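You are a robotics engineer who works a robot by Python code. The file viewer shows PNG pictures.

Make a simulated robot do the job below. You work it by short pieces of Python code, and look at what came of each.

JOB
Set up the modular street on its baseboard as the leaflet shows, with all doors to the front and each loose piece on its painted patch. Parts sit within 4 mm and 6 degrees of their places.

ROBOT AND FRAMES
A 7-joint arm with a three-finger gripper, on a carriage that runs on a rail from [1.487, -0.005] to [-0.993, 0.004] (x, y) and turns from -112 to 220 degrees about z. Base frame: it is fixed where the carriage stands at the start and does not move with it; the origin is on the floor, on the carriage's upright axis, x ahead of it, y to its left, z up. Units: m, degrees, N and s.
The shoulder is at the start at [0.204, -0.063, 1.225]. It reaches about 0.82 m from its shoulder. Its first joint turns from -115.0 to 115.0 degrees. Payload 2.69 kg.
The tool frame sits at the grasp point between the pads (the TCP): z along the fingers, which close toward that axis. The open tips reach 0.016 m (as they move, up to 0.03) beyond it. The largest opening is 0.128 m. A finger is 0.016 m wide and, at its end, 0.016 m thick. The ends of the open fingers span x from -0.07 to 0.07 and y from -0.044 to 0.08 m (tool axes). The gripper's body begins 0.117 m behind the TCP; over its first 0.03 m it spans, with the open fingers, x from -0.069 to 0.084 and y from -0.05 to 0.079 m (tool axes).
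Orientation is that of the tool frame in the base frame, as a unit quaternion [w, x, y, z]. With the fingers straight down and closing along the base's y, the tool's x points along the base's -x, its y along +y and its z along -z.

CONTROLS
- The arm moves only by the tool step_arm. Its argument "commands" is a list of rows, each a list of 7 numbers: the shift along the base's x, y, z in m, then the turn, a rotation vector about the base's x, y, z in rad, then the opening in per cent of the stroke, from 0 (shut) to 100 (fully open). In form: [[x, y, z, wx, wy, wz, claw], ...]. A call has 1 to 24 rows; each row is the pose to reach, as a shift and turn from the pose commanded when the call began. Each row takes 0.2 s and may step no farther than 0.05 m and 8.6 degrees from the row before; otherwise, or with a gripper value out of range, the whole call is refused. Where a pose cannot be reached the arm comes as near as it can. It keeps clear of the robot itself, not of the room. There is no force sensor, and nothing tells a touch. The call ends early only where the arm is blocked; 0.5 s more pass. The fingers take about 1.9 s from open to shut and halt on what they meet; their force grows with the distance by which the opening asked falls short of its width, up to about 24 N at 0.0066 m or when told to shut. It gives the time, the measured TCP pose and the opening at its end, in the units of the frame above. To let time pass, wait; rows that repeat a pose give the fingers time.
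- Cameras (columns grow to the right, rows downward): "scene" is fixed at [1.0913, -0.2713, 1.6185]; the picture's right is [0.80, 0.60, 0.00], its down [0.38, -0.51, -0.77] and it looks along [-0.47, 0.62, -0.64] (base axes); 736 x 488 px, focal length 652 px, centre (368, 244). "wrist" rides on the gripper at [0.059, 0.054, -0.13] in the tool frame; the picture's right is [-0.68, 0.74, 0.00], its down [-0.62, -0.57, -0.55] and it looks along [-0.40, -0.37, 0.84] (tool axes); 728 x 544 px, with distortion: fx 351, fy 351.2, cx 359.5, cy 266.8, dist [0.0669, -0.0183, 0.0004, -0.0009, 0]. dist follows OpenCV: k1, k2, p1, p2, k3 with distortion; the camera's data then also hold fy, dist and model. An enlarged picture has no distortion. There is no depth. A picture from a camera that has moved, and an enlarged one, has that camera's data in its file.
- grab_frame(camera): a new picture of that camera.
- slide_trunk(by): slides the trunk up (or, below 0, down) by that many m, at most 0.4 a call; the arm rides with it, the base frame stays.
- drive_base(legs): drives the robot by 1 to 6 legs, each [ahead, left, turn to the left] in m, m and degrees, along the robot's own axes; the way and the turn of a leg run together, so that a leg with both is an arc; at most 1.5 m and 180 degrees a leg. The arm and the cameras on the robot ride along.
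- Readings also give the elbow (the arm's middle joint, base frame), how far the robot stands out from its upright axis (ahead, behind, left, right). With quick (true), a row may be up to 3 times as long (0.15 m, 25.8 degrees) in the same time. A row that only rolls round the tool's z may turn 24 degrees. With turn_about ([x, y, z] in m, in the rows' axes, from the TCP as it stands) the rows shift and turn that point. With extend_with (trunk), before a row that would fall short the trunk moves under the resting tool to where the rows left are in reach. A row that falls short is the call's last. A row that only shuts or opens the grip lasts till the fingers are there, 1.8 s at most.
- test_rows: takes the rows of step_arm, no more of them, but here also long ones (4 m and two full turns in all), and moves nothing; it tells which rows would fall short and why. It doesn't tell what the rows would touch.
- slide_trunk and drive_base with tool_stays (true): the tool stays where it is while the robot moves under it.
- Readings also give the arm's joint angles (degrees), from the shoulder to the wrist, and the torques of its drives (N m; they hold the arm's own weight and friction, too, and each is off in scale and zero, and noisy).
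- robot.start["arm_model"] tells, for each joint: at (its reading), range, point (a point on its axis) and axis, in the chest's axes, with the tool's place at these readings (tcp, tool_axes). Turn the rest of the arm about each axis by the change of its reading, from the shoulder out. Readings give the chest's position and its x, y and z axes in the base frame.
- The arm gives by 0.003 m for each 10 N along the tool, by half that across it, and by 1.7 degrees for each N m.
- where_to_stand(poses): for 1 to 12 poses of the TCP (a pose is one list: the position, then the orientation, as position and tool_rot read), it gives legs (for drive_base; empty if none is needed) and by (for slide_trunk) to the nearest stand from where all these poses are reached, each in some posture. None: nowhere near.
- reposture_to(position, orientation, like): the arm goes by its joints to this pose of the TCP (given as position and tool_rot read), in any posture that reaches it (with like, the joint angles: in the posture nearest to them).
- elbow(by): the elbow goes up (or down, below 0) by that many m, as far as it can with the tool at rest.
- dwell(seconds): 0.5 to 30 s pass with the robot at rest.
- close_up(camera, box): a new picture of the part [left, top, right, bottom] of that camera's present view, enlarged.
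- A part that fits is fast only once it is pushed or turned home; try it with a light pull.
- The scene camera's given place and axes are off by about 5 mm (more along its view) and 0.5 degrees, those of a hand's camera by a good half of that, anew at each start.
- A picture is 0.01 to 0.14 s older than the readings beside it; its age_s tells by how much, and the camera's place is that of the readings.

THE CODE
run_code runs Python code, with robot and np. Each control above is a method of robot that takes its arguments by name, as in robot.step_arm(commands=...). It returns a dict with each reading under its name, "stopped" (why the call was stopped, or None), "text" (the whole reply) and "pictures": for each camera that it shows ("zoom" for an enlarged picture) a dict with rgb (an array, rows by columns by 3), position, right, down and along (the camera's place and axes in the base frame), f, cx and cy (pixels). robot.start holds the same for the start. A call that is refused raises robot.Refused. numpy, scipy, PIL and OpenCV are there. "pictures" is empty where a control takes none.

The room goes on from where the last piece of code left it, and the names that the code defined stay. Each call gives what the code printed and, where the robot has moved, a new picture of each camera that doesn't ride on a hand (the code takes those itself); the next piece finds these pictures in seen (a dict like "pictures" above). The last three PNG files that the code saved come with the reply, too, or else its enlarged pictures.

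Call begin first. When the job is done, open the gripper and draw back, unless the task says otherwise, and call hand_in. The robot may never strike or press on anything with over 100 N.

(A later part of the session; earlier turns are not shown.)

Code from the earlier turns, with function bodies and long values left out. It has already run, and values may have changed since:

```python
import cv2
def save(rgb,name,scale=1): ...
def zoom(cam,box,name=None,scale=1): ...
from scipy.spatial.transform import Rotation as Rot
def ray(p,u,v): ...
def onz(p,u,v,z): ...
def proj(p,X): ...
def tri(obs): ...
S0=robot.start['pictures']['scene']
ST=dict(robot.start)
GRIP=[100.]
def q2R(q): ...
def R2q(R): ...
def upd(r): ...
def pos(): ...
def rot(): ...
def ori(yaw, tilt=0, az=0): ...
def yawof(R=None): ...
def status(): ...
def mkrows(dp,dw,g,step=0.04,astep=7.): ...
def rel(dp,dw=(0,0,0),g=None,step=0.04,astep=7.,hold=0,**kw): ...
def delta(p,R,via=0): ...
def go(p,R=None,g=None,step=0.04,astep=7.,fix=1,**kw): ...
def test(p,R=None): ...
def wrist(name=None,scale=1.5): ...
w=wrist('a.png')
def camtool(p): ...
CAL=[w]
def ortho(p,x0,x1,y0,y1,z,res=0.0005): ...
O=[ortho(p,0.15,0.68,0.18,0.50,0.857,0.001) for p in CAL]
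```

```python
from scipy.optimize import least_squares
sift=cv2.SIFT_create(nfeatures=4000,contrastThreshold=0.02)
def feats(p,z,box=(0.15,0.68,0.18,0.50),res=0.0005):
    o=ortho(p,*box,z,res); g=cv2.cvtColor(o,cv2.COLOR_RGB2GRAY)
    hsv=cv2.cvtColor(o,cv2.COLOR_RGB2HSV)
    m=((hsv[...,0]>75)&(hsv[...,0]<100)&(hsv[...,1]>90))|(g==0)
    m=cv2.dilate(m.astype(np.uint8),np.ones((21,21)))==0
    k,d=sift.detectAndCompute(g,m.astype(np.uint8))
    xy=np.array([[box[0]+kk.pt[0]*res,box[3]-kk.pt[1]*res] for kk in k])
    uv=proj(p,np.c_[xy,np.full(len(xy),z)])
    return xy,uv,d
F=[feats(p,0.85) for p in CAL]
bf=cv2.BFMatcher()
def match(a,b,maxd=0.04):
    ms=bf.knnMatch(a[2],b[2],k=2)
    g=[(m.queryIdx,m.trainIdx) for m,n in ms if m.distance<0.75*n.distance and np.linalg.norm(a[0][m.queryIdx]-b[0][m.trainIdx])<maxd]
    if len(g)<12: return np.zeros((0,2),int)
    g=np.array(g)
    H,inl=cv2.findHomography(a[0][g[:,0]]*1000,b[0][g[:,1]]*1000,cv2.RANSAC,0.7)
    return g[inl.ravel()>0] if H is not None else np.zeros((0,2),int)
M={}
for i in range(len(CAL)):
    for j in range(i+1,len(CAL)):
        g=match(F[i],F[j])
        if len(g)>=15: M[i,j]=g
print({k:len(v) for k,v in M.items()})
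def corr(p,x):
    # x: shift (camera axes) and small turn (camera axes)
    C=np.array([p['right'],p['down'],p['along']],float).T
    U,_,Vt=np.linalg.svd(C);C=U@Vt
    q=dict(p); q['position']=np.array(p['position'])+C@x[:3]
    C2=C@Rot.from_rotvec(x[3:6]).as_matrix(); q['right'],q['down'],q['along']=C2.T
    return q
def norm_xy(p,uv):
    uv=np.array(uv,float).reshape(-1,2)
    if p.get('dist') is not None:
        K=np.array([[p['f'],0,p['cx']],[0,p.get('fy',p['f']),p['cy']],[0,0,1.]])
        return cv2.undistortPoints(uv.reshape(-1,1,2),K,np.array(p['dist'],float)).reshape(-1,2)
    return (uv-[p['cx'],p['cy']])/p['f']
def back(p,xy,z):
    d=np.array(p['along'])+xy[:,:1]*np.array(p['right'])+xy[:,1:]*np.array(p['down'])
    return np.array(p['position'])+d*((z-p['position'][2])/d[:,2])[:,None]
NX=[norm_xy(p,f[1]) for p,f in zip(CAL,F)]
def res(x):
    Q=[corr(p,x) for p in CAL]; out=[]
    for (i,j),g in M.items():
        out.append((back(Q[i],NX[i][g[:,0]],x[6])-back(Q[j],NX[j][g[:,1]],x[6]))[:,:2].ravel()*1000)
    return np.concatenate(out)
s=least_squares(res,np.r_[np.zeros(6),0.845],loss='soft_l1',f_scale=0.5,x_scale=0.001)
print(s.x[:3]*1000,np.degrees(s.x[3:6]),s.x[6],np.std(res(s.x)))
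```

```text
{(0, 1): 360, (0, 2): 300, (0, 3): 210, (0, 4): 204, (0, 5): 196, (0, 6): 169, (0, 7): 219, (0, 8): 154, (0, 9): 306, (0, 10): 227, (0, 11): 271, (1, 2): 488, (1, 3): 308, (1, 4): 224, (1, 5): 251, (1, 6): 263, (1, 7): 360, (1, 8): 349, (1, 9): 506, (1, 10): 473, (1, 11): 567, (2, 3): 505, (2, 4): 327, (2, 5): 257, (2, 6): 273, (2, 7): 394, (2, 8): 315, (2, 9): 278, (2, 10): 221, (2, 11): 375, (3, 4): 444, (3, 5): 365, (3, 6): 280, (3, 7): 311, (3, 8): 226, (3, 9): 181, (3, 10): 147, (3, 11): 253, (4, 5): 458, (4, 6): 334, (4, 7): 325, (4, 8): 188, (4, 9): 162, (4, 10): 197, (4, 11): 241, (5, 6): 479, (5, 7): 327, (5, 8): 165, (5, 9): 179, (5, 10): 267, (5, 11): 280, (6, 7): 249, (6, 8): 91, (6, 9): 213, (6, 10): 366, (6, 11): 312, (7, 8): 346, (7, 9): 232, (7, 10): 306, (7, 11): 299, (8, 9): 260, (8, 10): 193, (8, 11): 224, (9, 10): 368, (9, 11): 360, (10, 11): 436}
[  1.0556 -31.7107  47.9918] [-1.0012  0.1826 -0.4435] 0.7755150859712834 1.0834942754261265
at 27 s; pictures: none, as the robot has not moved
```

```python
for P,y,t,az in [([0.40,0.34,1.0],130,25,0),([0.40,0.34,1.0],130,25,90),([0.40,0.34,1.0],100,20,180),([0.42,0.30,1.0],60,20,-90),([0.42,0.36,1.0],0,30,90),([0.42,0.34,1.0],0,30,0),([0.42,0.33,1.02],40,0,0)]:
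    dp,dw=delta(P,ori(y,t,az))
    r=robot.test_rows(commands=[[float(x) for x in list(dp)+list(dw)+[100]]])
    if 'every row' not in r['text']: print(r['text']); continue
    ok=go(P,ori(y,t,az),fix=0); status()
    if not ok: break
    CAL.append(wrist()); print(camtool(CAL[-1])[0])
```

```text
t 28.2 pos [0.4012 0.3411 0.9992] yaw 132.7 z [ 0.418  -0.0053 -0.9084] gap 0.1281 q [6.8, -86.1, 42.2, 107.0, -56.2, 40.7, -22.3] elb [0.2572, 0.1953, 1.4385] base [0.0043, -0.0023, -0.1] stop None
[ 0.0592  0.0536 -0.1321]
t 30.2 pos [0.4    0.3396 1.001 ] yaw 127.2 z [ 0.0055  0.4277 -0.9039] gap 0.1281 q [41.8, -97.4, 45.4, 99.1, 39.4, 22.5, -120.9] elb [0.3056, 0.0848, 1.4217] base [0.0043, -0.0023, -0.1] stop None
[ 0.059   0.0549 -0.1296]
t 32.0 pos [0.4004 0.3395 0.9988] yaw 100.7 z [-0.342  -0.0066 -0.9397] gap 0.1281 q [0.2, -50.9, 51.8, 81.6, -2.4, 71.8, -79.7] elb [0.3746, 0.1921, 1.3983] base [0.0043, -0.0023, -0.1] stop None
[ 0.0584  0.0545 -0.1294]
t 34.1 pos [0.4198 0.3013 1.0001] yaw 61.3 z [ 0.0019 -0.3355 -0.942 ] gap 0.1281 q [-7.3, -54.3, 48.9, 87.3, -30.9, 72.3, -11.7] elb [0.3287, 0.2337, 1.4082] base [0.0043, -0.0023, -0.1] stop None
[ 0.0598  0.0548 -0.1314]
t 36.9 pos [0.4186 0.3604 0.9994] yaw 0.3 z [ 0.0009  0.4931 -0.87  ] gap 0.1281 q [37.4, -90.9, 47.0, 98.9, 56.2, 22.4, -9.1] elb [0.3229, 0.0908, 1.4162] base [0.0043, -0.0023, -0.1] stop None
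[ 0.0584  0.054  -0.1312]
t 38.9 pos [0.4205 0.3396 1.0007] yaw 0.2 z [ 0.4986  0.0082 -0.8668] gap 0.1281 q [-46.7, -16.1, 32.5, 139.9, 82.7, -31.4, -5.8] elb [0.2506, 0.2783, 1.4708] base [0.0043, -0.0023, -0.1] stop None
[ 0.0599  0.0533 -0.1305]
would fall short: row 1 (row 1: joint 5 at its end (1 is at the shoulder); short by 0.007 m and 16.0 degrees; another posture of the arm reaches the last pose; with extend_with the robot looks for a place from which the rows are in reach)
at 39 s; pictures: scene
```

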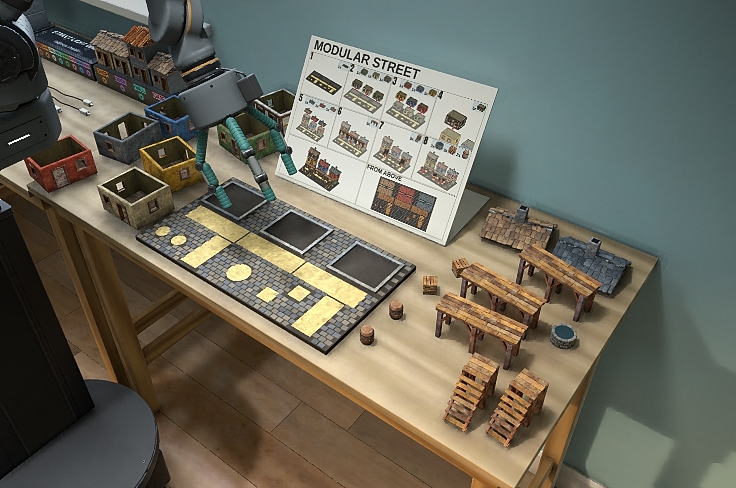

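```python
F=[feats(p,0.84) for p in CAL]
M={}
for i in range(len(CAL)):
    for j in range(i+1,len(CAL)):
        g=match(F[i],F[j])
        if len(g)>=25: M[i,j]=g[np.random.permutation(len(g))[:80]]
NX=[norm_xy(p,f[1]) for p,f in zip(CAL,F)]
s=least_squares(res,np.r_[np.zeros(6),0.845],loss='soft_l1',f_scale=0.5,x_scale=0.001)
print(s.x[:3]*1000,np.degrees(s.x[3:6]),s.x[6],np.std(res(s.x)))
n=len(CAL)
def res2(x):
    Q=[corr(corr(p,x),x[7+6*i:13+6*i]) for i,p in enumerate(CAL)]; out=[]
    for (i,j),g in M.items():
        out.append((back(Q[i],NX[i][g[:,0]],x[6])-back(Q[j],NX[j][g[:,1]],x[6]))[:,:2].ravel()*1000/0.3/3)
    e=x[7:].reshape(n,6)
    out.append((e[:,:3]/0.0007).ravel()); out.append((e[:,3:]/np.radians(0.15)).ravel())
    return np.concatenate(out)
s2=least_squares(res2,np.r_[s.x,np.zeros(6*n)],x_scale=0.001,max_nfev=15)
x=s2.x;print(x[:3]*1000,np.degrees(x[3:6]),x[6],np.std(res2(x)[:-6*n])*0.9)
e=x[7:].reshape(n,6);print(np.c_[e[:,:3]*1000,np.degrees(e[:,3:])].round(2))
```

```text
[ 0.5403 -0.4299  1.2657] [-0.9095  0.252  -0.4157] 0.8317087763720273 1.1941061558935582
[0.8636 2.8919 2.8416] [-0.4199  0.162  -0.3152] 0.8337601590596858 0.20688524244540596
[[ 0.31  1.42  2.33 -0.16  0.1  -0.16]
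 [ 1.01  0.66  0.76  0.18  0.01  0.07]
 [-0.83  0.43  0.64 -0.03  0.1  -0.05]
 [-1.04  0.43  0.15 -0.06  0.04 -0.17]
 [ 0.9  -0.27  0.28 -0.01 -0.    0.  ]
 [ 0.41  0.1  -0.58 -0.03 -0.08 -0.01]
 [-1.37 -0.16 -0.87 -0.1   0.16 -0.15]
 [-0.89  0.14 -0.82  0.05 -0.06  0.04]
 [-0.48  0.23 -0.31  0.03  0.07 -0.  ]
 [ 1.77 -1.07  1.01  0.01 -0.11  0.33]
 [ 0.35 -0.56 -0.24  0.01  0.03  0.03]
 [ 0.18  0.05 -0.11  0.07 -0.05 -0.02]
 [ 0.29 -0.98  0.71  0.05  0.02  0.04]
 [-0.74  0.01 -1.35  0.   -0.18 -0.  ]
 [-0.17  0.01 -1.53  0.01 -0.02  0.01]
 [ 0.16 -0.48  0.19 -0.01  0.02  0.04]
 [-0.4  -0.28 -0.77  0.06 -0.06  0.01]
 [ 0.57  0.32  0.5  -0.09  0.    0.  ]]
at 39 s; pictures: none, as the robot has not moved
```

```python
def res3(x):
    Q=[corr(corr(p,s2.x),x[6*i:6+6*i]) for i,p in enumerate(CAL)]; out=[]
    for (i,j),g in M.items():
        out.append((back(Q[i],NX[i][g[:,0]],s2.x[6])-back(Q[j],NX[j][g[:,1]],s2.x[6]))[:,:2].ravel()*1000/0.2)
    e=x.reshape(n,6)
    out.append((e[:,:3]/0.001).ravel()); out.append((e[:,3:]/np.radians(0.3)).ravel())
    return np.concatenate(out)
# keep scale from shrinking: measure in pixels instead
def res3(x):
    Q=[corr(corr(p,s2.x),x[6*i:6+6*i]) for i,p in enumerate(CAL)]; out=[]
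    for (i,j),g in M.items():
        P=back(Q[i],NX[i][g[:,0]],s2.x[6]); out.append((proj(Q[j],P)-F[j][1][g[:,1]]).ravel()/0.3)
    e=x.reshape(n,6)
    out.append((e[:,:3]/0.002).ravel()); out.append((e[:,3:]/np.radians(0.5)).ravel())
    return np.concatenate(out)
s3=least_squares(res3,s2.x[7:],x_scale=0.001,max_nfev=10,loss='soft_l1')
print(np.std(res3(s3.x)[:-6*n])*0.3)
V=[corr(corr(p,s2.x),s3.x[6*i:6+6*i]) for i,p in enumerate(CAL)]
def Rm(p):
    C=np.array([p['right'],p['down'],p['along']],float).T; U,_,Vt=np.linalg.svd(C); return U@Vt
def fit_he(Ps,Rs,x0):
    def f(x):
        G=Rot.from_rotvec(x[9:12]); out=[]
        c0=np.array([0.4,0.35,0.834])
        for v,P,R in zip(V,Ps,Rs):
            pv=G.apply(v['position']-c0)*(1+x[12])+c0+x[6:9]; Rv=G*Rot.from_matrix(Rm(v))
            out.append(np.r_[(pv-(P+R.apply(x[:3])))*1000,np.degrees((Rv*(R*Rot.from_rotvec(x[3:6])).inv()).as_rotvec())*4])
        return np.concatenate(out)
    r=least_squares(f,np.r_[x0,np.zeros(7)],x_scale=0.001); e=f(r.x).reshape(-1,6); e[:,3:]/=4
    print('he',r.x[:3]*1000,np.degrees(r.x[3:6]),'gauge',r.x[6:9]*1000,np.degrees(r.x[9:12]),r.x[12],'rms',e.std(0)); return r.x,e
xa,ea=fit_he([p['position'] for p in CAL],[Rot.from_matrix(Rm(p)) for p in CAL],np.zeros(6))
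Rtc=CAL[0]['R'].inv()*Rot.from_matrix(Rm(CAL[0]))
xb,eb=fit_he([p['tcp'] for p in CAL],[p['R'] for p in CAL],np.r_[0.059,0.054,-0.13,Rtc.as_rotvec()])
print(np.c_[ea,eb].round(2))
```

```text
0.2435609607578067
he [0.8932 2.6661 1.415 ] [-0.423   0.1545 -0.291 ] gauge [-0.0588  0.0735 -1.9368] [-0.0036 -0.0008 -0.0224] 0.009266016350654905 rms [0.6824 0.9289 0.6815 0.0752 0.0584 0.1279]
he [  56.3709   52.537  -130.3465] [-17.0247 -38.6213 127.603 ] gauge [ 0.4207 -0.0315 -1.5017] [-0.0358  0.0314 -0.0328] 0.005586756502710652 rms [0.5762 0.5927 0.5405 0.0932 0.102  0.1668]
[[ 0.43  1.64  0.11  0.13 -0.04  0.2  -0.47  0.72 -0.09  0.04 -0.09  0.12]
 [-0.9   1.26  0.04 -0.19  0.06 -0.06  0.1   0.41 -0.98 -0.14  0.16 -0.06]
 [ 0.86 -0.51 -0.24  0.1   0.01  0.11 -0.42 -0.65 -0.55 -0.02  0.02  0.14]
 [-0.   -1.22  0.29 -0.02 -0.04  0.18 -0.7  -0.82  0.59 -0.1   0.02  0.3 ]
 [ 0.4   0.87 -0.13 -0.02 -0.   -0.   -0.35  0.41  0.32 -0.04 -0.08 -0.02]
 [ 0.45  0.62  0.62 -0.02  0.09 -0.04  0.76  0.25  0.51 -0.1   0.12 -0.17]
 [-0.53  2.26  0.39 -0.14  0.03  0.23 -0.6   0.72  0.08 -0.15  0.09  0.24]
 [-0.41 -0.4   0.74  0.1   0.05 -0.06  0.22  0.77  1.07  0.06  0.05  0.08]
 [ 0.82 -0.54  0.21  0.07  0.05  0.05  0.11 -1.09  0.24  0.05  0.16  0.06]
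 [-1.49 -0.77 -1.7   0.01  0.06 -0.34 -0.99 -0.22 -0.77  0.04 -0.05 -0.43]
 [ 0.2  -0.79 -0.12 -0.02  0.   -0.01  0.21  0.28  0.57 -0.03 -0.05 -0.05]
 [-1.13 -0.08  0.1  -0.05 -0.1  -0.02 -0.33  0.32 -0.59 -0.16 -0.17 -0.09]
 [ 0.   -0.2  -1.48 -0.02  0.01 -0.04  0.2   0.37 -0.1  -0.04  0.12  0.01]
 [ 0.58 -1.02  0.53  0.01 -0.12 -0.16  0.36 -0.74 -0.51 -0.03 -0.05 -0.15]
 [ 0.25 -0.62  1.02  0.   -0.01 -0.01 -0.01  0.36  0.04  0.21  0.1  -0.08]
 [-0.1  -0.29 -0.75  0.04 -0.03 -0.03 -0.34  0.21 -0.1  -0.08 -0.17  0.2 ]
 [-0.43 -0.13  0.24  0.02  0.09  0.    1.1  -0.5   0.62  0.1   0.09 -0.13]
 [ 1.02 -0.07  0.14 -0.04 -0.06 -0.03  1.16 -0.81 -0.34 -0.01 -0.02 -0.01]]
at 39 s; pictures: none, as the robot has not moved
```

```python
HE_T=xb[:3].copy(); HE_R=Rot.from_rotvec(xb[3:6]); HE_C=xa[:6].copy()
def setpose(p,P,R):
    q=dict(p); q['position']=np.array(P); q['right'],q['down'],q['along']=R.as_matrix().T; return q
def fixw(p):
    Pa=p['tcp']+p['R'].apply(HE_T); Ra=p['R']*HE_R
    c=corr(p,HE_C); Rb=Rot.from_matrix(Rm(c))
    q=setpose(p,0.6*Pa+0.4*c['position'],Rot.concatenate([Ra,Rb]).mean(weights=[0.3,0.7])); q['raw']=(p['position'],Rm(p)); return q
CF=[fixw(p) for p in CAL]
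def res4(x):
    Q=[corr(p,x[1+6*i:7+6*i]) for i,p in enumerate(CF)]; out=[]
    for (i,j),g in M.items():
        P=back(Q[i],NX[i][g[:,0]],x[0]); out.append((proj(Q[j],P)-F[j][1][g[:,1]]).ravel()/0.3/3)
    e=x[1:].reshape(n,6)
    out.append((e[:,:3]/0.0005).ravel()); out.append((e[:,3:]/np.radians(0.1)).ravel())
    return np.concatenate(out)
s4=least_squares(res4,np.r_[0.8325,np.zeros(6*n)],x_scale=0.001,max_nfev=12)
ZB=s4.x[0]; print('ZB',ZB, (s4.x[1:].reshape(n,6)*[1000,1000,1000,57.3,57.3,57.3]).std(0))
CQ=[corr(p,s4.x[1+6*i:7+6*i]) for i,p in enumerate(CF)]
BOX=(0.13,0.66,0.20,0.53)
def fmask(o):
    hsv=cv2.cvtColor(o,cv2.COLOR_RGB2HSV); g=o.max(2)
    m=((hsv[...,0]>75)&(hsv[...,0]<100)&(hsv[...,1]>90))|(g==0)
    return cv2.dilate(m.astype(np.uint8),np.ones((15,15)))>0
Os=[]
for q in CQ:
    o=ortho(q,*BOX,ZB,0.0004); m=fmask(o); o=o.astype(np.float32); o[m]=np.nan; Os.append(o)
import warnings; warnings.simplefilter('ignore')
MAP=np.nan_to_num(np.nanmedian(np.array(Os),0)).astype(np.uint8); del Os
def grid(img,x0,y1,res,step=0.02):
    im=img.copy(); h,w=im.shape[:2]
    for x in np.arange(np.ceil(x0/step)*step,x0+w*res,step):
        u=int(round((x-x0)/res)); cv2.line(im,(u,0),(u,8),(255,0,0),1); cv2.putText(im,'%d'%round(x*1000),(u-12,20),0,0.35,(255,0,0),1)
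        for y in np.arange(np.floor(y1/step)*step,y1-h*res,-step):
            cv2.circle(im,(u,int(round((y1-y)/res))),1,(255,0,0),-1)
    for y in np.arange(np.floor(y1/step)*step,y1-h*res,-step):
        v=int(round((y1-y)/res)); cv2.line(im,(0,v),(8,v),(255,0,0),1); cv2.putText(im,'%d'%round(y*1000),(10,v+4),0,0.35,(255,0,0),1)
    return im
save(grid(MAP,BOX[0],BOX[3],0.0004),'a.png')
```

```text
ZB 0.8320572813880416 [0.5045 0.3354 0.5865 0.0698 0.0828 0.111 ]
at 39 s; pictures: a.png
```

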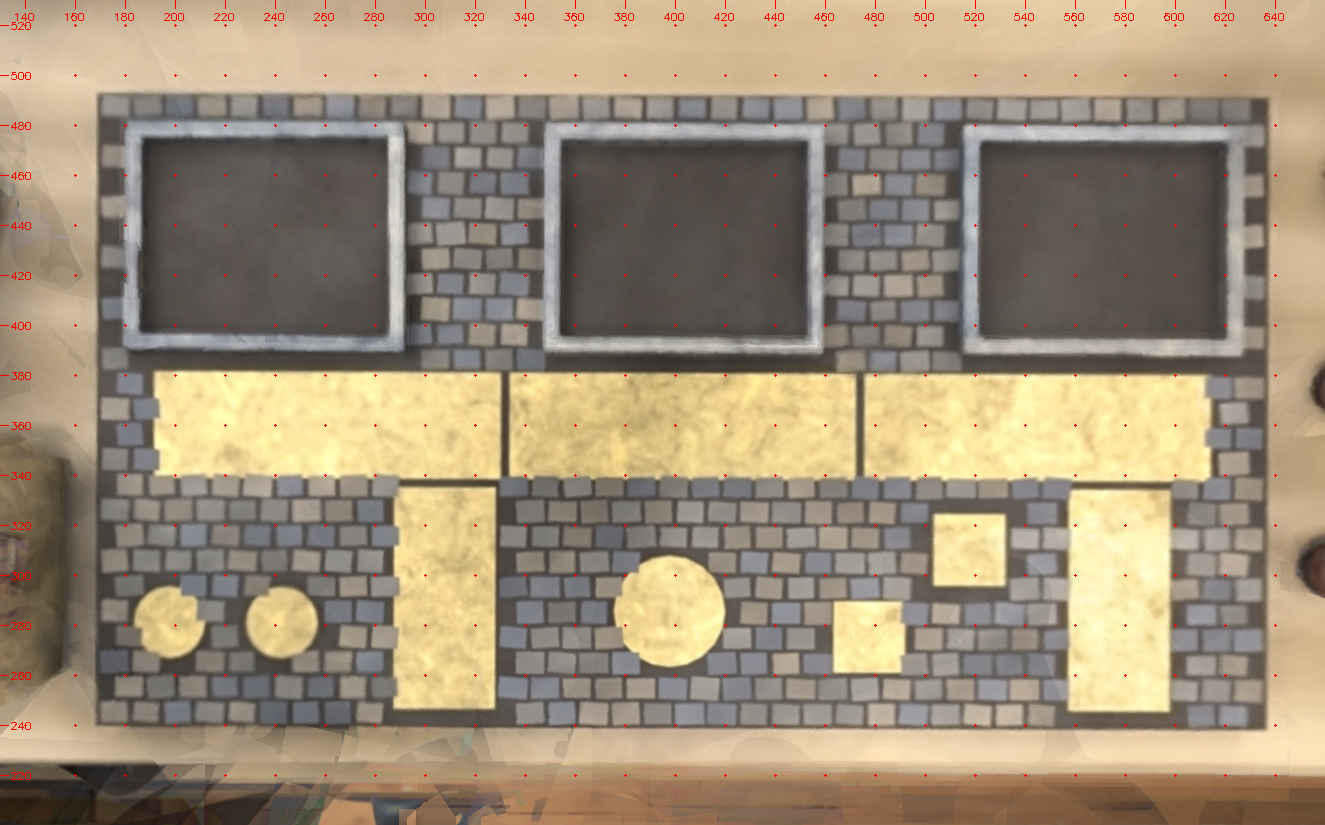

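```python
rel([0,-0.04,0.12]); status()
r=upd(robot.reposture_to(position=[0.42,0.2,1.15],orientation=R2q(ori(120)),like=[8.6,-56.1,10.4,111.2,-19.0,68.6,-90.9])); status()
g=cv2.cvtColor(MAP,cv2.COLOR_RGB2GRAY)
m=np.zeros_like(g); m[100:725,100:1265]=1
for cx in (236,403.5,571): m[115:358,int((cx-130-60)/0.4):int((cx-130+60)/0.4)]=0
k,d=sift.detectAndCompute(g,m)
MAPF=(np.array([[BOX[0]+kk.pt[0]*0.0004,BOX[3]-kk.pt[1]*0.0004] for kk in k]),None,d)
def board_corr(p,maxd=0.03):
    f=feats(p,ZB,BOX,0.0004); g=match(f,MAPF,maxd)
    return np.c_[MAPF[0][g[:,1]],np.full(len(g),ZB)],f[1][g[:,0]]
Z1=zoom('scene',[125,165,425,365])
X,uv=board_corr(Z1); print(len(X))
ss=least_squares(lambda x:np.r_[(proj(corr(Z1,x),X)-uv).ravel()/0.5/2,x[:3]/0.007,x[3:]/0.01],np.zeros(6),x_scale=0.001,loss='soft_l1')
SC=ss.x; print(SC[:3]*1000,np.degrees(SC[3:]),np.std(proj(corr(Z1,SC),X)-uv))
```

```text
t 40.1 pos [0.4211 0.2997 1.1199] yaw 0.5 z [ 0.4985  0.0112 -0.8668] gap 0.1281 q [-52.8, -0.8, 2.6, 141.5, 131.6, -32.7, -69.1] elb [0.1865, 0.1627, 1.5298] base [0.0043, -0.0023, -0.1] stop None
t 44.2 pos [0.4197 0.199  1.1497] yaw 120.2 z [-0.0027 -0.0007 -1.    ] gap 0.1281 q [7.1, -54.2, 9.8, 112.0, -19.0, 68.6, -91.8] elb [0.2747, 0.0402, 1.5215] base [0.0043, -0.0023, -0.1] stop None
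53
[3.3419 3.2298 8.0666] [-0.2903  0.3933 -0.1136] 0.2915307626724428
at 44 s; pictures: scene, 064_zoom.png
```

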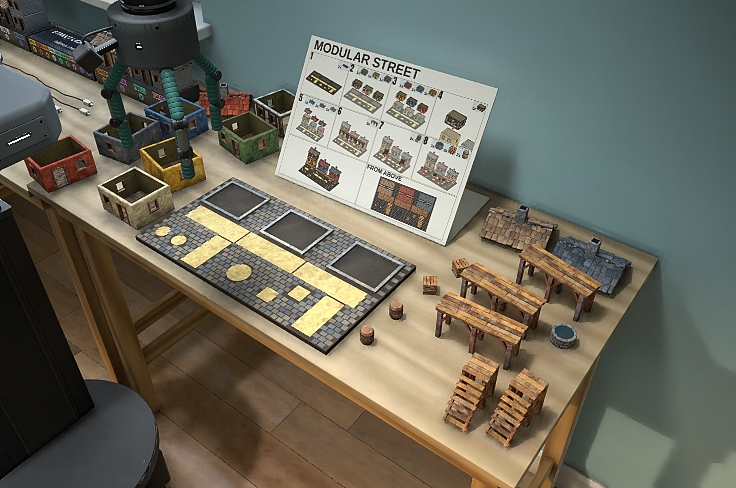

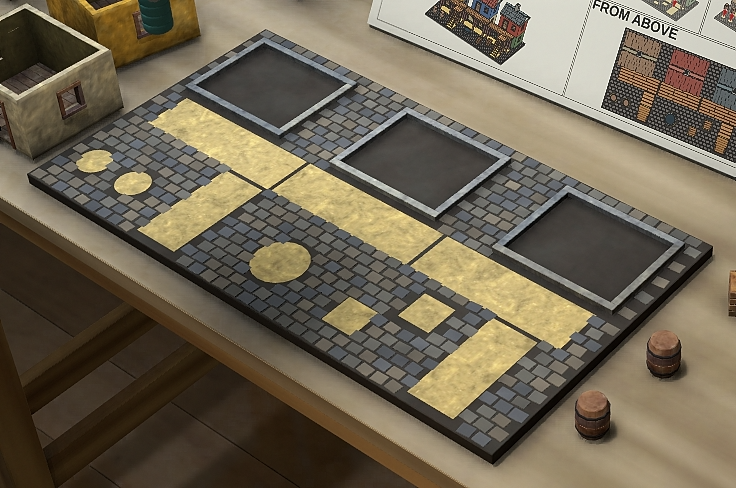

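```python
def sz(box,name=None,scale=1):
    return corr(zoom('scene',[float(b) for b in box],name,scale),SC)
SCN=corr(S0,SC)
def szat(P,half=40,name=None,scale=1):
    u,v=proj(SCN,P)[0]; hw=half*1.508
    u=np.clip(u,hw,736-hw); v=np.clip(v,half,488-half)
    return sz([u-hw,v-half,u+hw,v+half],name,scale)
def grip(g,n=2):
    GRIP[0]=float(g); r=upd(robot.step_arm(commands=[[0,0,0,0,0,0,float(g)]]*n)); return r['finger_gap']
go([0.62,0.15,1.15],ori(127)); status()
FG=[]
for g_ in (100,75,50,30,10,0):
    print(g_,grip(g_))
    FG.append((g_,ST['finger_gap'],szat(pos()+[0,0,0.04],85),fixw(wrist()),pos(),rot()))
save(np.vstack([np.hstack([f[2]['rgb'][:,120:620] for f in FG[i:i+3]]) for i in (0,3)]),'a.png')
save(np.vstack([np.hstack([f[3]['rgb'] for f in FG[i:i+3]]) for i in (0,3)]),'b.png',0.7)
```

```text
t 46.7 pos [0.621  0.1498 1.1504] yaw 126.9 z [ 0.     -0.0045 -1.    ] gap 0.1281 q [5.5, -27.8, 37.2, 67.0, -27.0, 90.4, -131.3] elb [0.4024, 0.0611, 1.4533] base [0.0043, -0.0023, -0.1] stop None
100 0.1281
75 0.0959
50 0.0639
30 0.0379
10 0.0128
0 0.0021
at 53 s; pictures: scene, a.png, b.png
```

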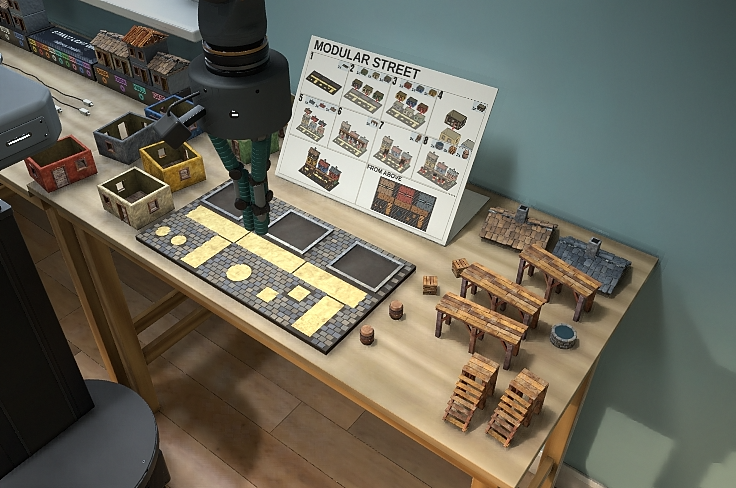

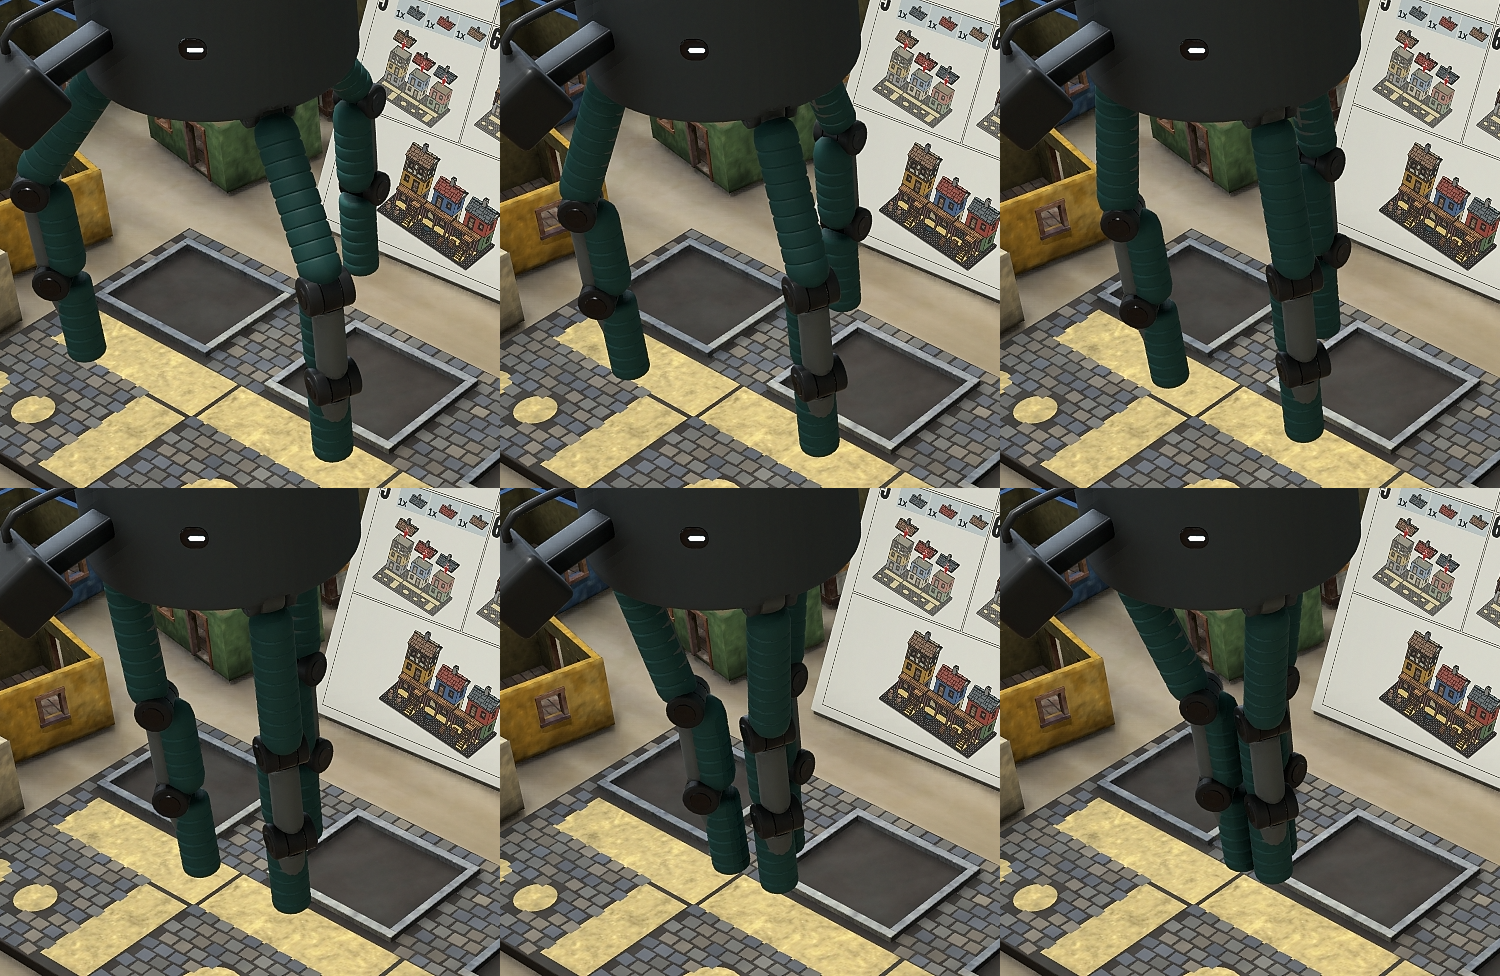

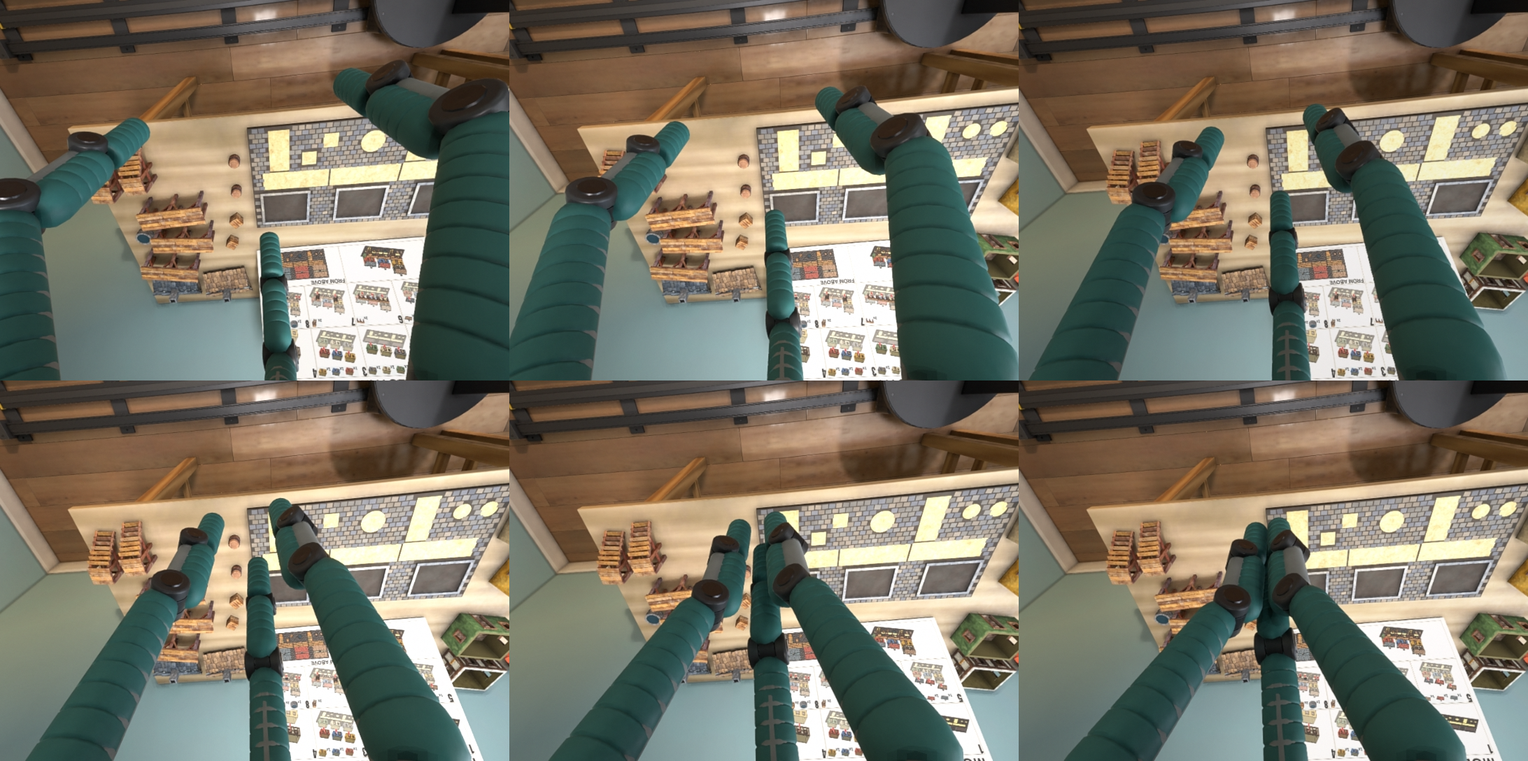

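```python
FAZ=np.radians([90,-30,210])
def fcen(gap): r=gap/2+0.008; return np.c_[r*np.cos(FAZ),r*np.sin(FAZ)]
def poly(img,p,P,col=(255,0,0),closed=True,sc=1,th=1):
    uv=(proj(p,P)+0.0)*sc+(sc-1)/2
    cv2.polylines(img,[np.round(uv*16).astype(np.int32)],closed,col,th,cv2.LINE_AA,4)
def up(p,sc): return cv2.resize(np.asarray(p['rgb']).astype(np.uint8),None,fx=sc,fy=sc,interpolation=cv2.INTER_CUBIC)
def circ(c,r,n=32): a=np.linspace(0,2*np.pi,n,endpoint=False); return np.array(c)+np.c_[r*np.cos(a),r*np.sin(a),0*a]
ims=[];imw=[]
for g_,gap,ps,pw,P,R in FG:
    P=np.array([0.6205,0.150,1.150]);R=ori(127)
    for p,L,sc in((ps,ims,2),(pw,imw,2)):
        im=up(p,sc)
        for c in fcen(gap):
            for zt,col in((0.016,(255,0,0)),(0.03,(255,255,0))):
                poly(im,p,P+R.apply(circ([c[0],c[1],zt],0.008)),col,sc=sc)
        L.append(im)
save(np.vstack([np.hstack([im[500:976,330:1080] for im in ims[i:i+2]]) for i in (0,2,4)]),'a.png')
save(np.vstack([np.hstack([im[150:750,300:1150] for im in imw[i:i+2]]) for i in (0,2,4)]),'b.png',0.8)
```

```text
at 53 s; pictures: a.png, b.png
```

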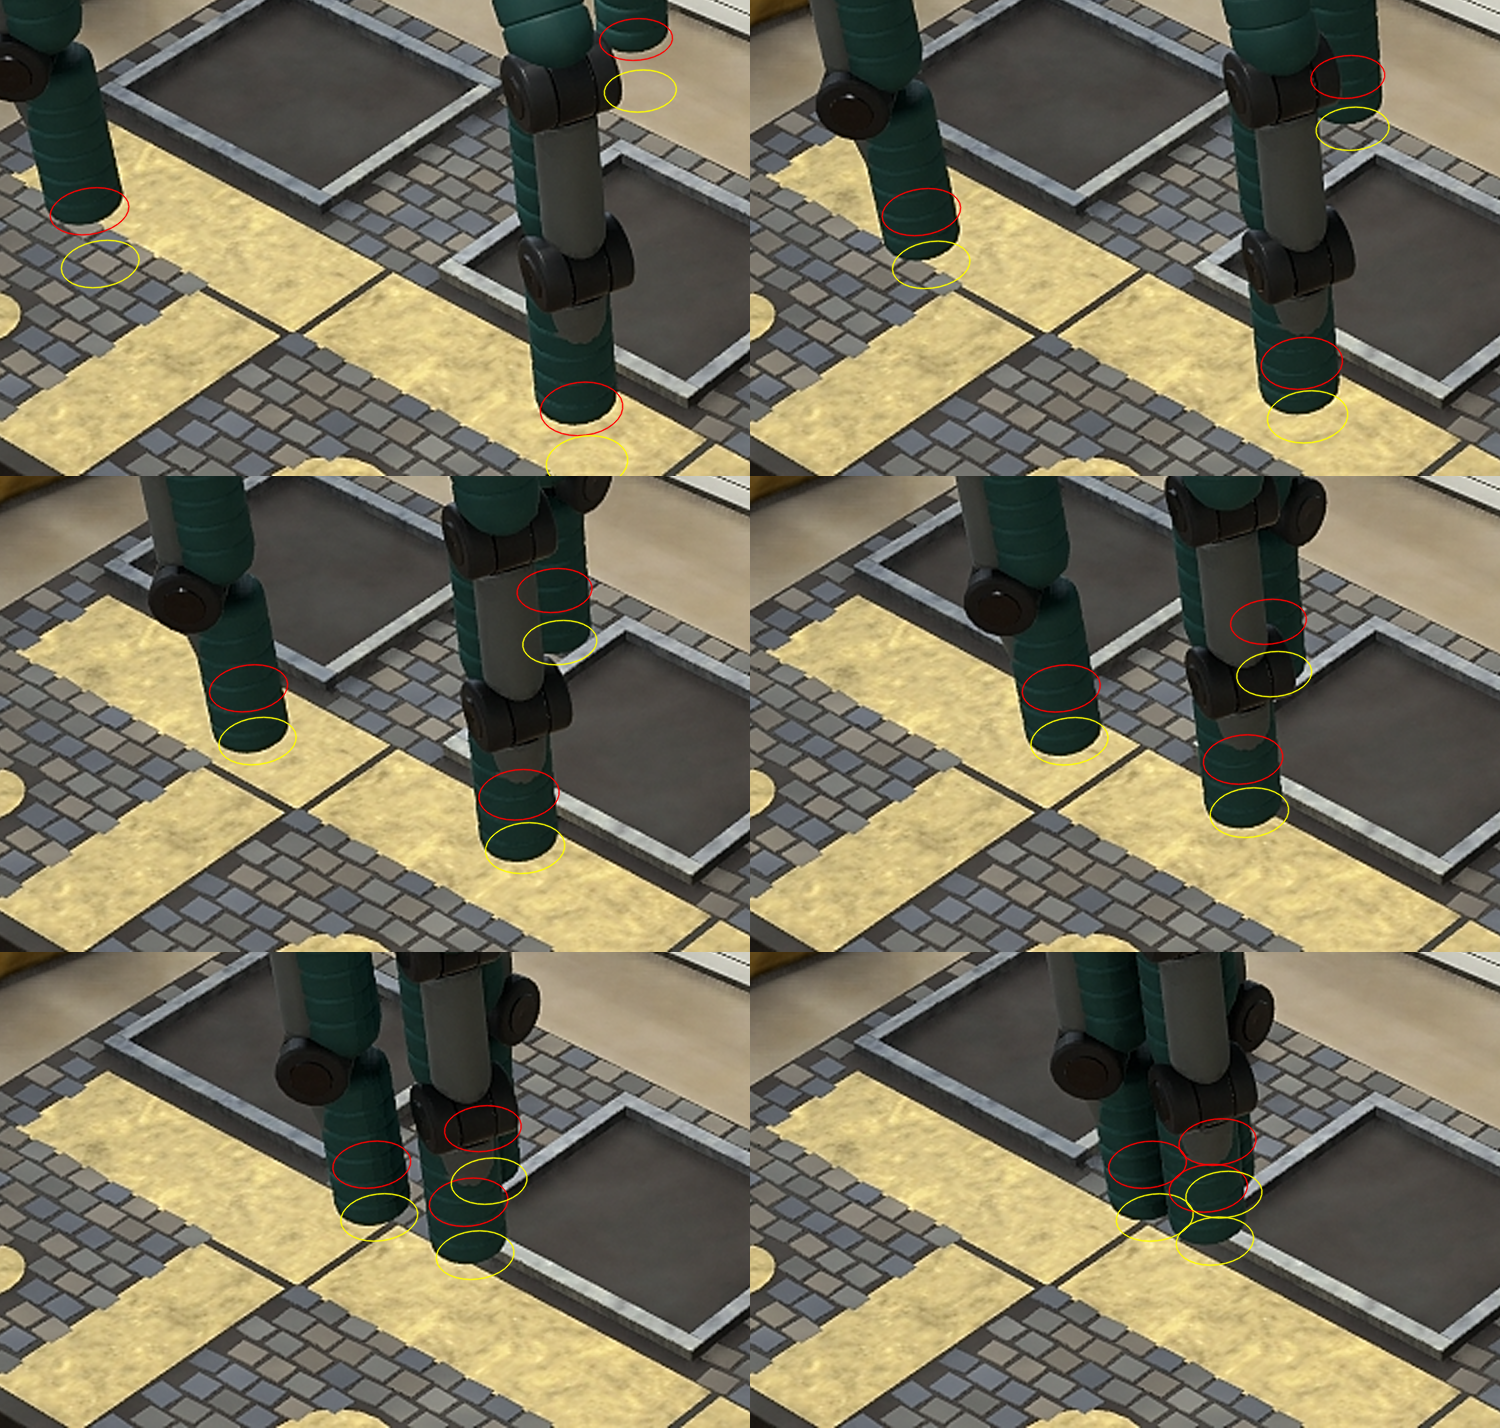

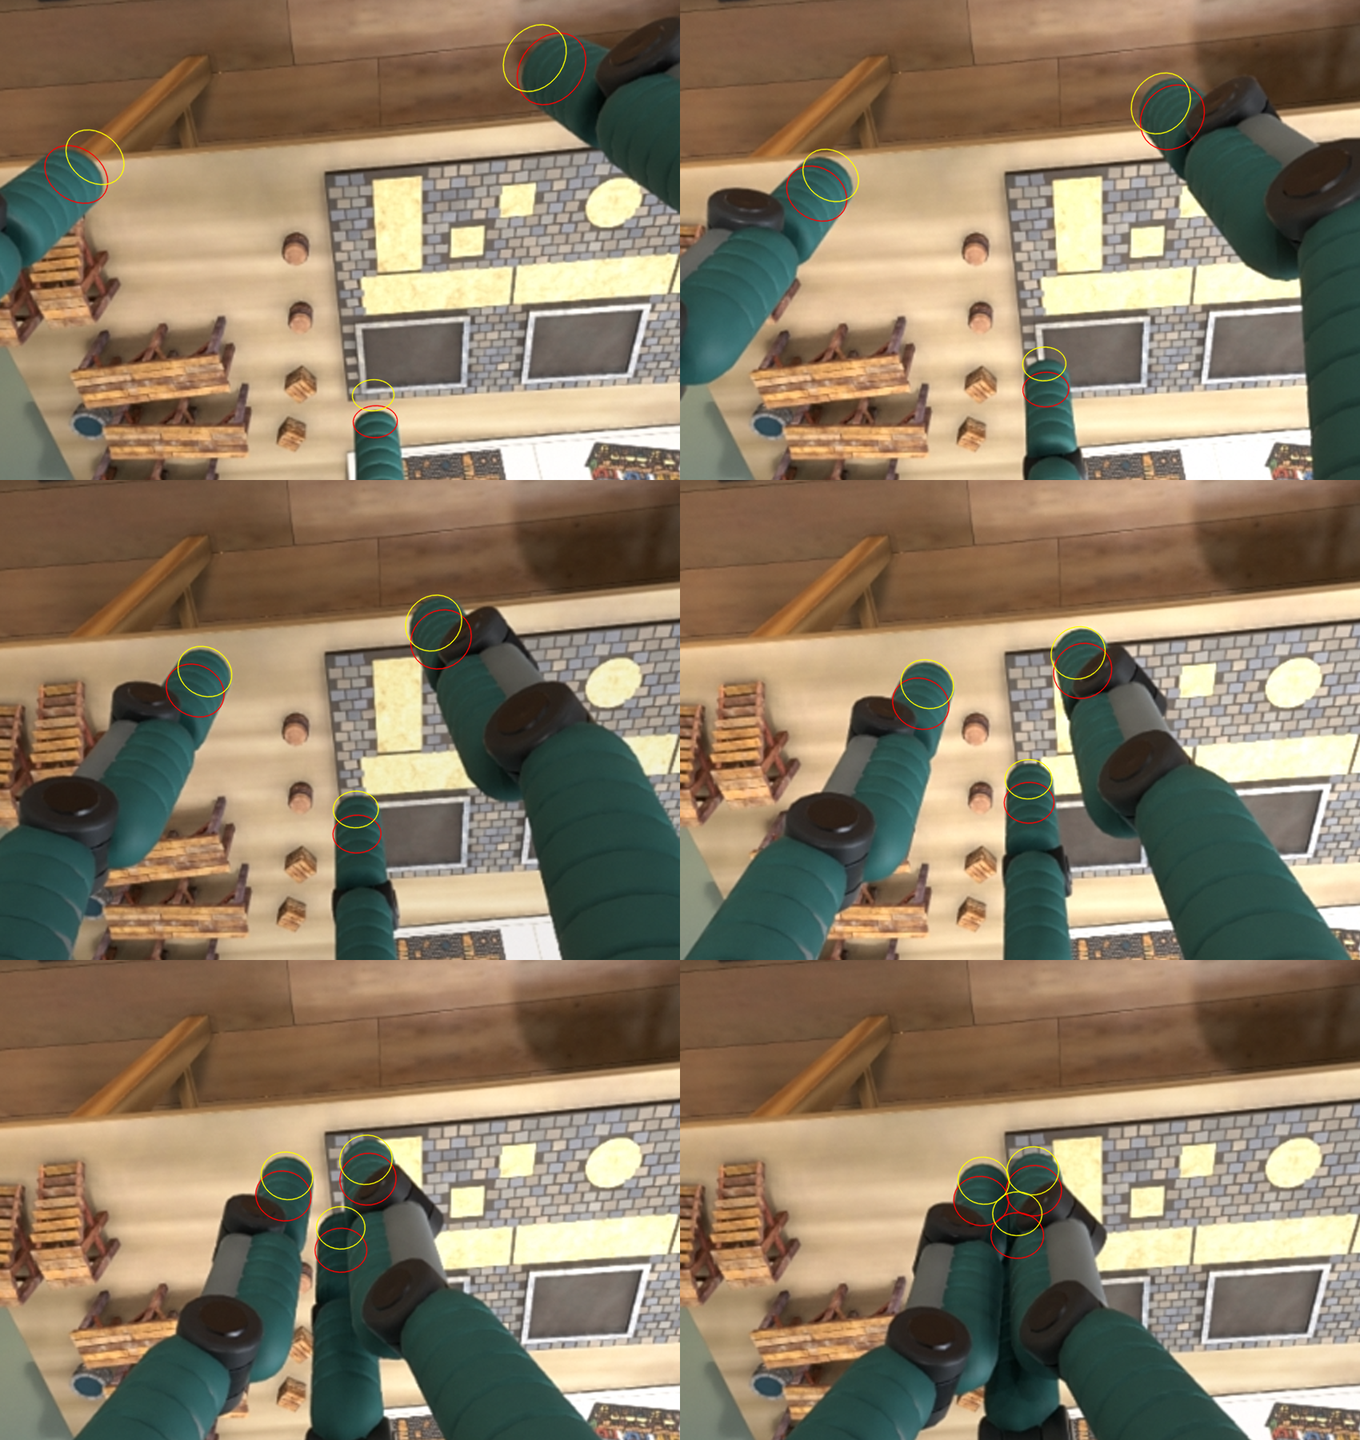

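```python
def tipz(gap): r=gap/2+0.008; return 0.030-(0.066-np.sqrt(0.066**2-(r-0.031)**2))
go([0.48,0.0,1.15],ori(40),g=100); status()
r=upd(robot.drive_base(legs=[[0,0,90]])); print(r['text']); status()
w=fixw(wrist('a.png'))
```

```text
t 56.2 pos [ 0.4788 -0.0002  1.1516] yaw 40.2 z [-0.0089  0.001  -1.    ] gap 0.1282 q [21.2, -32.7, 5.9, 116.8, -18.5, 67.7, -47.3] elb [0.2683, -0.0466, 1.5257] base [0.0043, -0.0023, -0.1] stop None
t: 60.2
position: [0.0033, 0.4782, 1.1515]
tool_rot: [0.003, 0.905, -0.425, 0.004]
finger_gap: 0.1282
joint angles: [21.1, -32.7, 5.9, 116.8, -18.6, 67.8, -47.1]
joint torques: [0.71, 0.04, -8.74, -5.2, 0.23, -0.07, -0.13]
elbow: [0.0435, 0.2689, 1.5279]
trunk travel left (down, up): [-0.862, 0.128]
robot x, y, heading: [0.0051, -0.0023, 89.6]
stands out: [0.567, 0.218, 1.204, 1.697]
chest position: [-0.0007, -0.001, 1.2457]
chest axes: [[0.0065, 1.0, 0.0001], [-1.0, 0.0065, -0.0002], [-0.0002, -0.0001, 1.0]]
t 60.2 pos [0.0033 0.4782 1.1515] yaw 129.7 z [ 0.0047 -0.0088 -0.9999] gap 0.1282 q [21.1, -32.7, 5.9, 116.8, -18.6, 67.8, -47.1] elb [0.0435, 0.2689, 1.5279] base [0.0051, -0.0023, 89.6] stop None
at 60 s; pictures: scene, a.png
```

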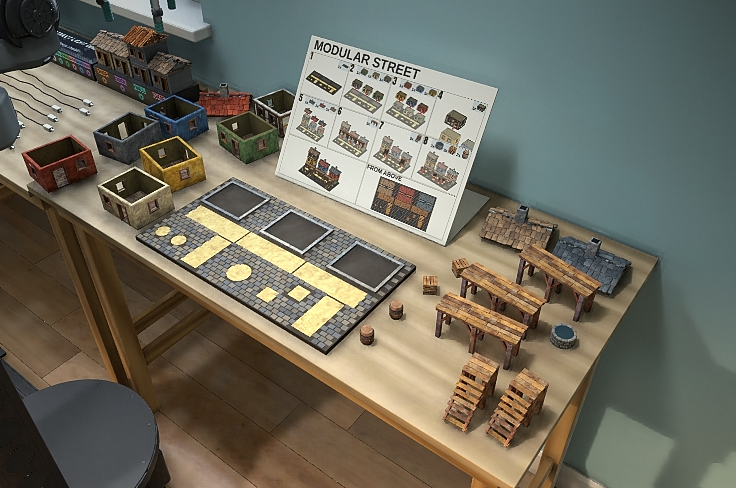

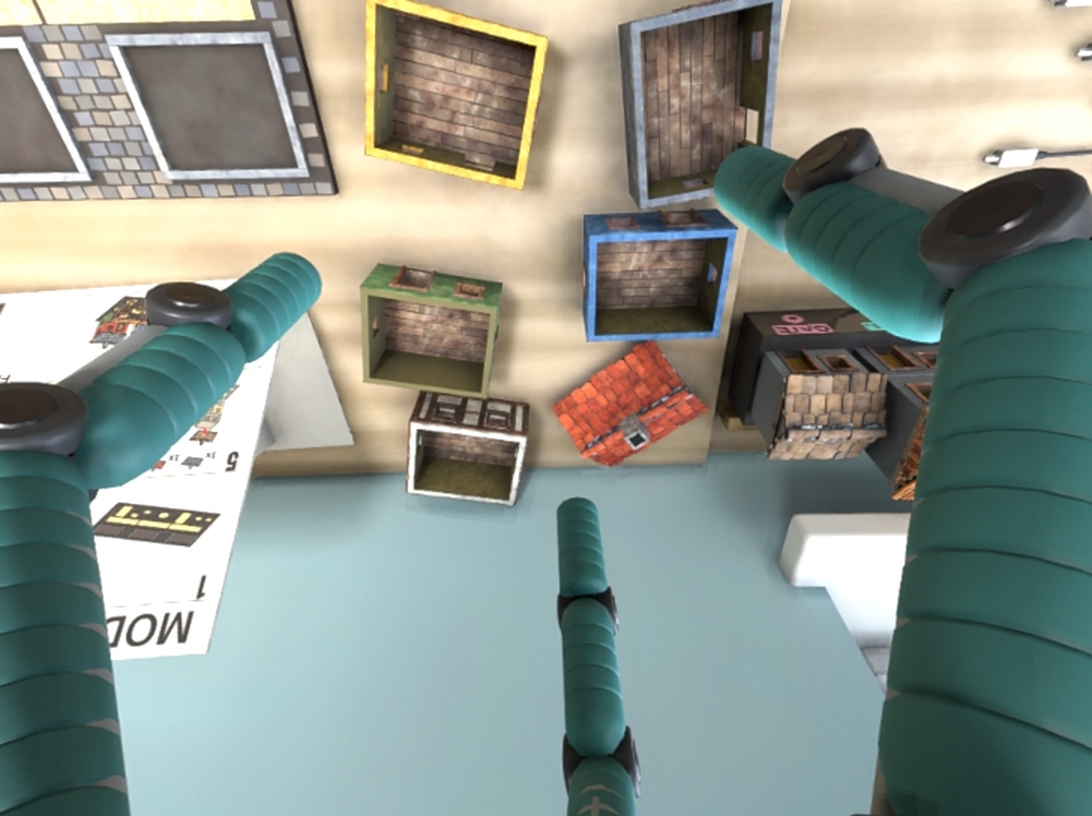

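```python
LV=[w]
for P,y in [([0.0,0.36,1.08],130),([0.02,0.55,1.05],130),([0.04,0.50,1.05],40),([0.02,0.45,1.05],-50),([0.02,0.34,1.05],-50)]:
    ok=go(P,ori(y),fix=0); status()
    if not ok: break
    LV.append(fixw(wrist()))
SL=sz([10,70,310,240])
for zt in (0.883,):
    O=[grid(ortho(p,-0.22,0.22,0.2,0.85,zt,0.001),-0.22,0.85,0.001,0.05) for p in LV+[SL]]
    O.append(O[0]*0)
    save(np.vstack([np.hstack(O[:4]),np.hstack(O[4:])]),'a.png')
```

```text
t 61.7 pos [0.0002 0.3611 1.0796] yaw 130.2 z [ 0.0017  0.0036 -1.    ] gap 0.1282 q [31.0, -57.9, -2.1, 148.0, -10.5, 39.5, -23.7] elb [0.0716, 0.2183, 1.5316] base [0.0051, -0.0023, 89.6] stop None
t 63.1 pos [0.0213 0.5497 1.0501] yaw 130.1 z [-0.0007 -0.0063 -1.    ] gap 0.1282 q [35.6, -47.0, 32.1, 102.8, -13.7, 53.0, -43.3] elb [0.0606, 0.3653, 1.4705] base [0.0051, -0.0023, 89.6] stop None
t 66.2 pos [0.0407 0.4989 1.0503] yaw 39.8 z [-0.0007  0.0019 -1.    ] gap 0.1282 q [32.9, -42.0, 22.9, 120.7, -10.8, 42.0, 48.0] elb [0.0648, 0.3327, 1.4959] base [0.0051, -0.0023, 89.6] stop None
t 69.2 pos [0.0189 0.4507 1.0491] yaw -50.4 z [ 0.0018 -0.0009 -1.    ] gap 0.1282 q [23.1, -33.8, 14.3, 136.1, -8.9, 34.4, 141.9] elb [0.0436, 0.3063, 1.5154] base [0.0051, -0.0023, 89.6] stop None
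t 70.5 pos [0.0198 0.3379 1.0496] yaw -49.8 z [ 0.0028 -0.0035 -1.    ] gap 0.1282 q [47.6, -77.5, 6.9, 147.9, -7.6, 29.5, 161.8] elb [0.083, 0.2269, 1.5245] base [0.0051, -0.0023, 89.6] stop None
at 70 s; pictures: scene, a.png
```

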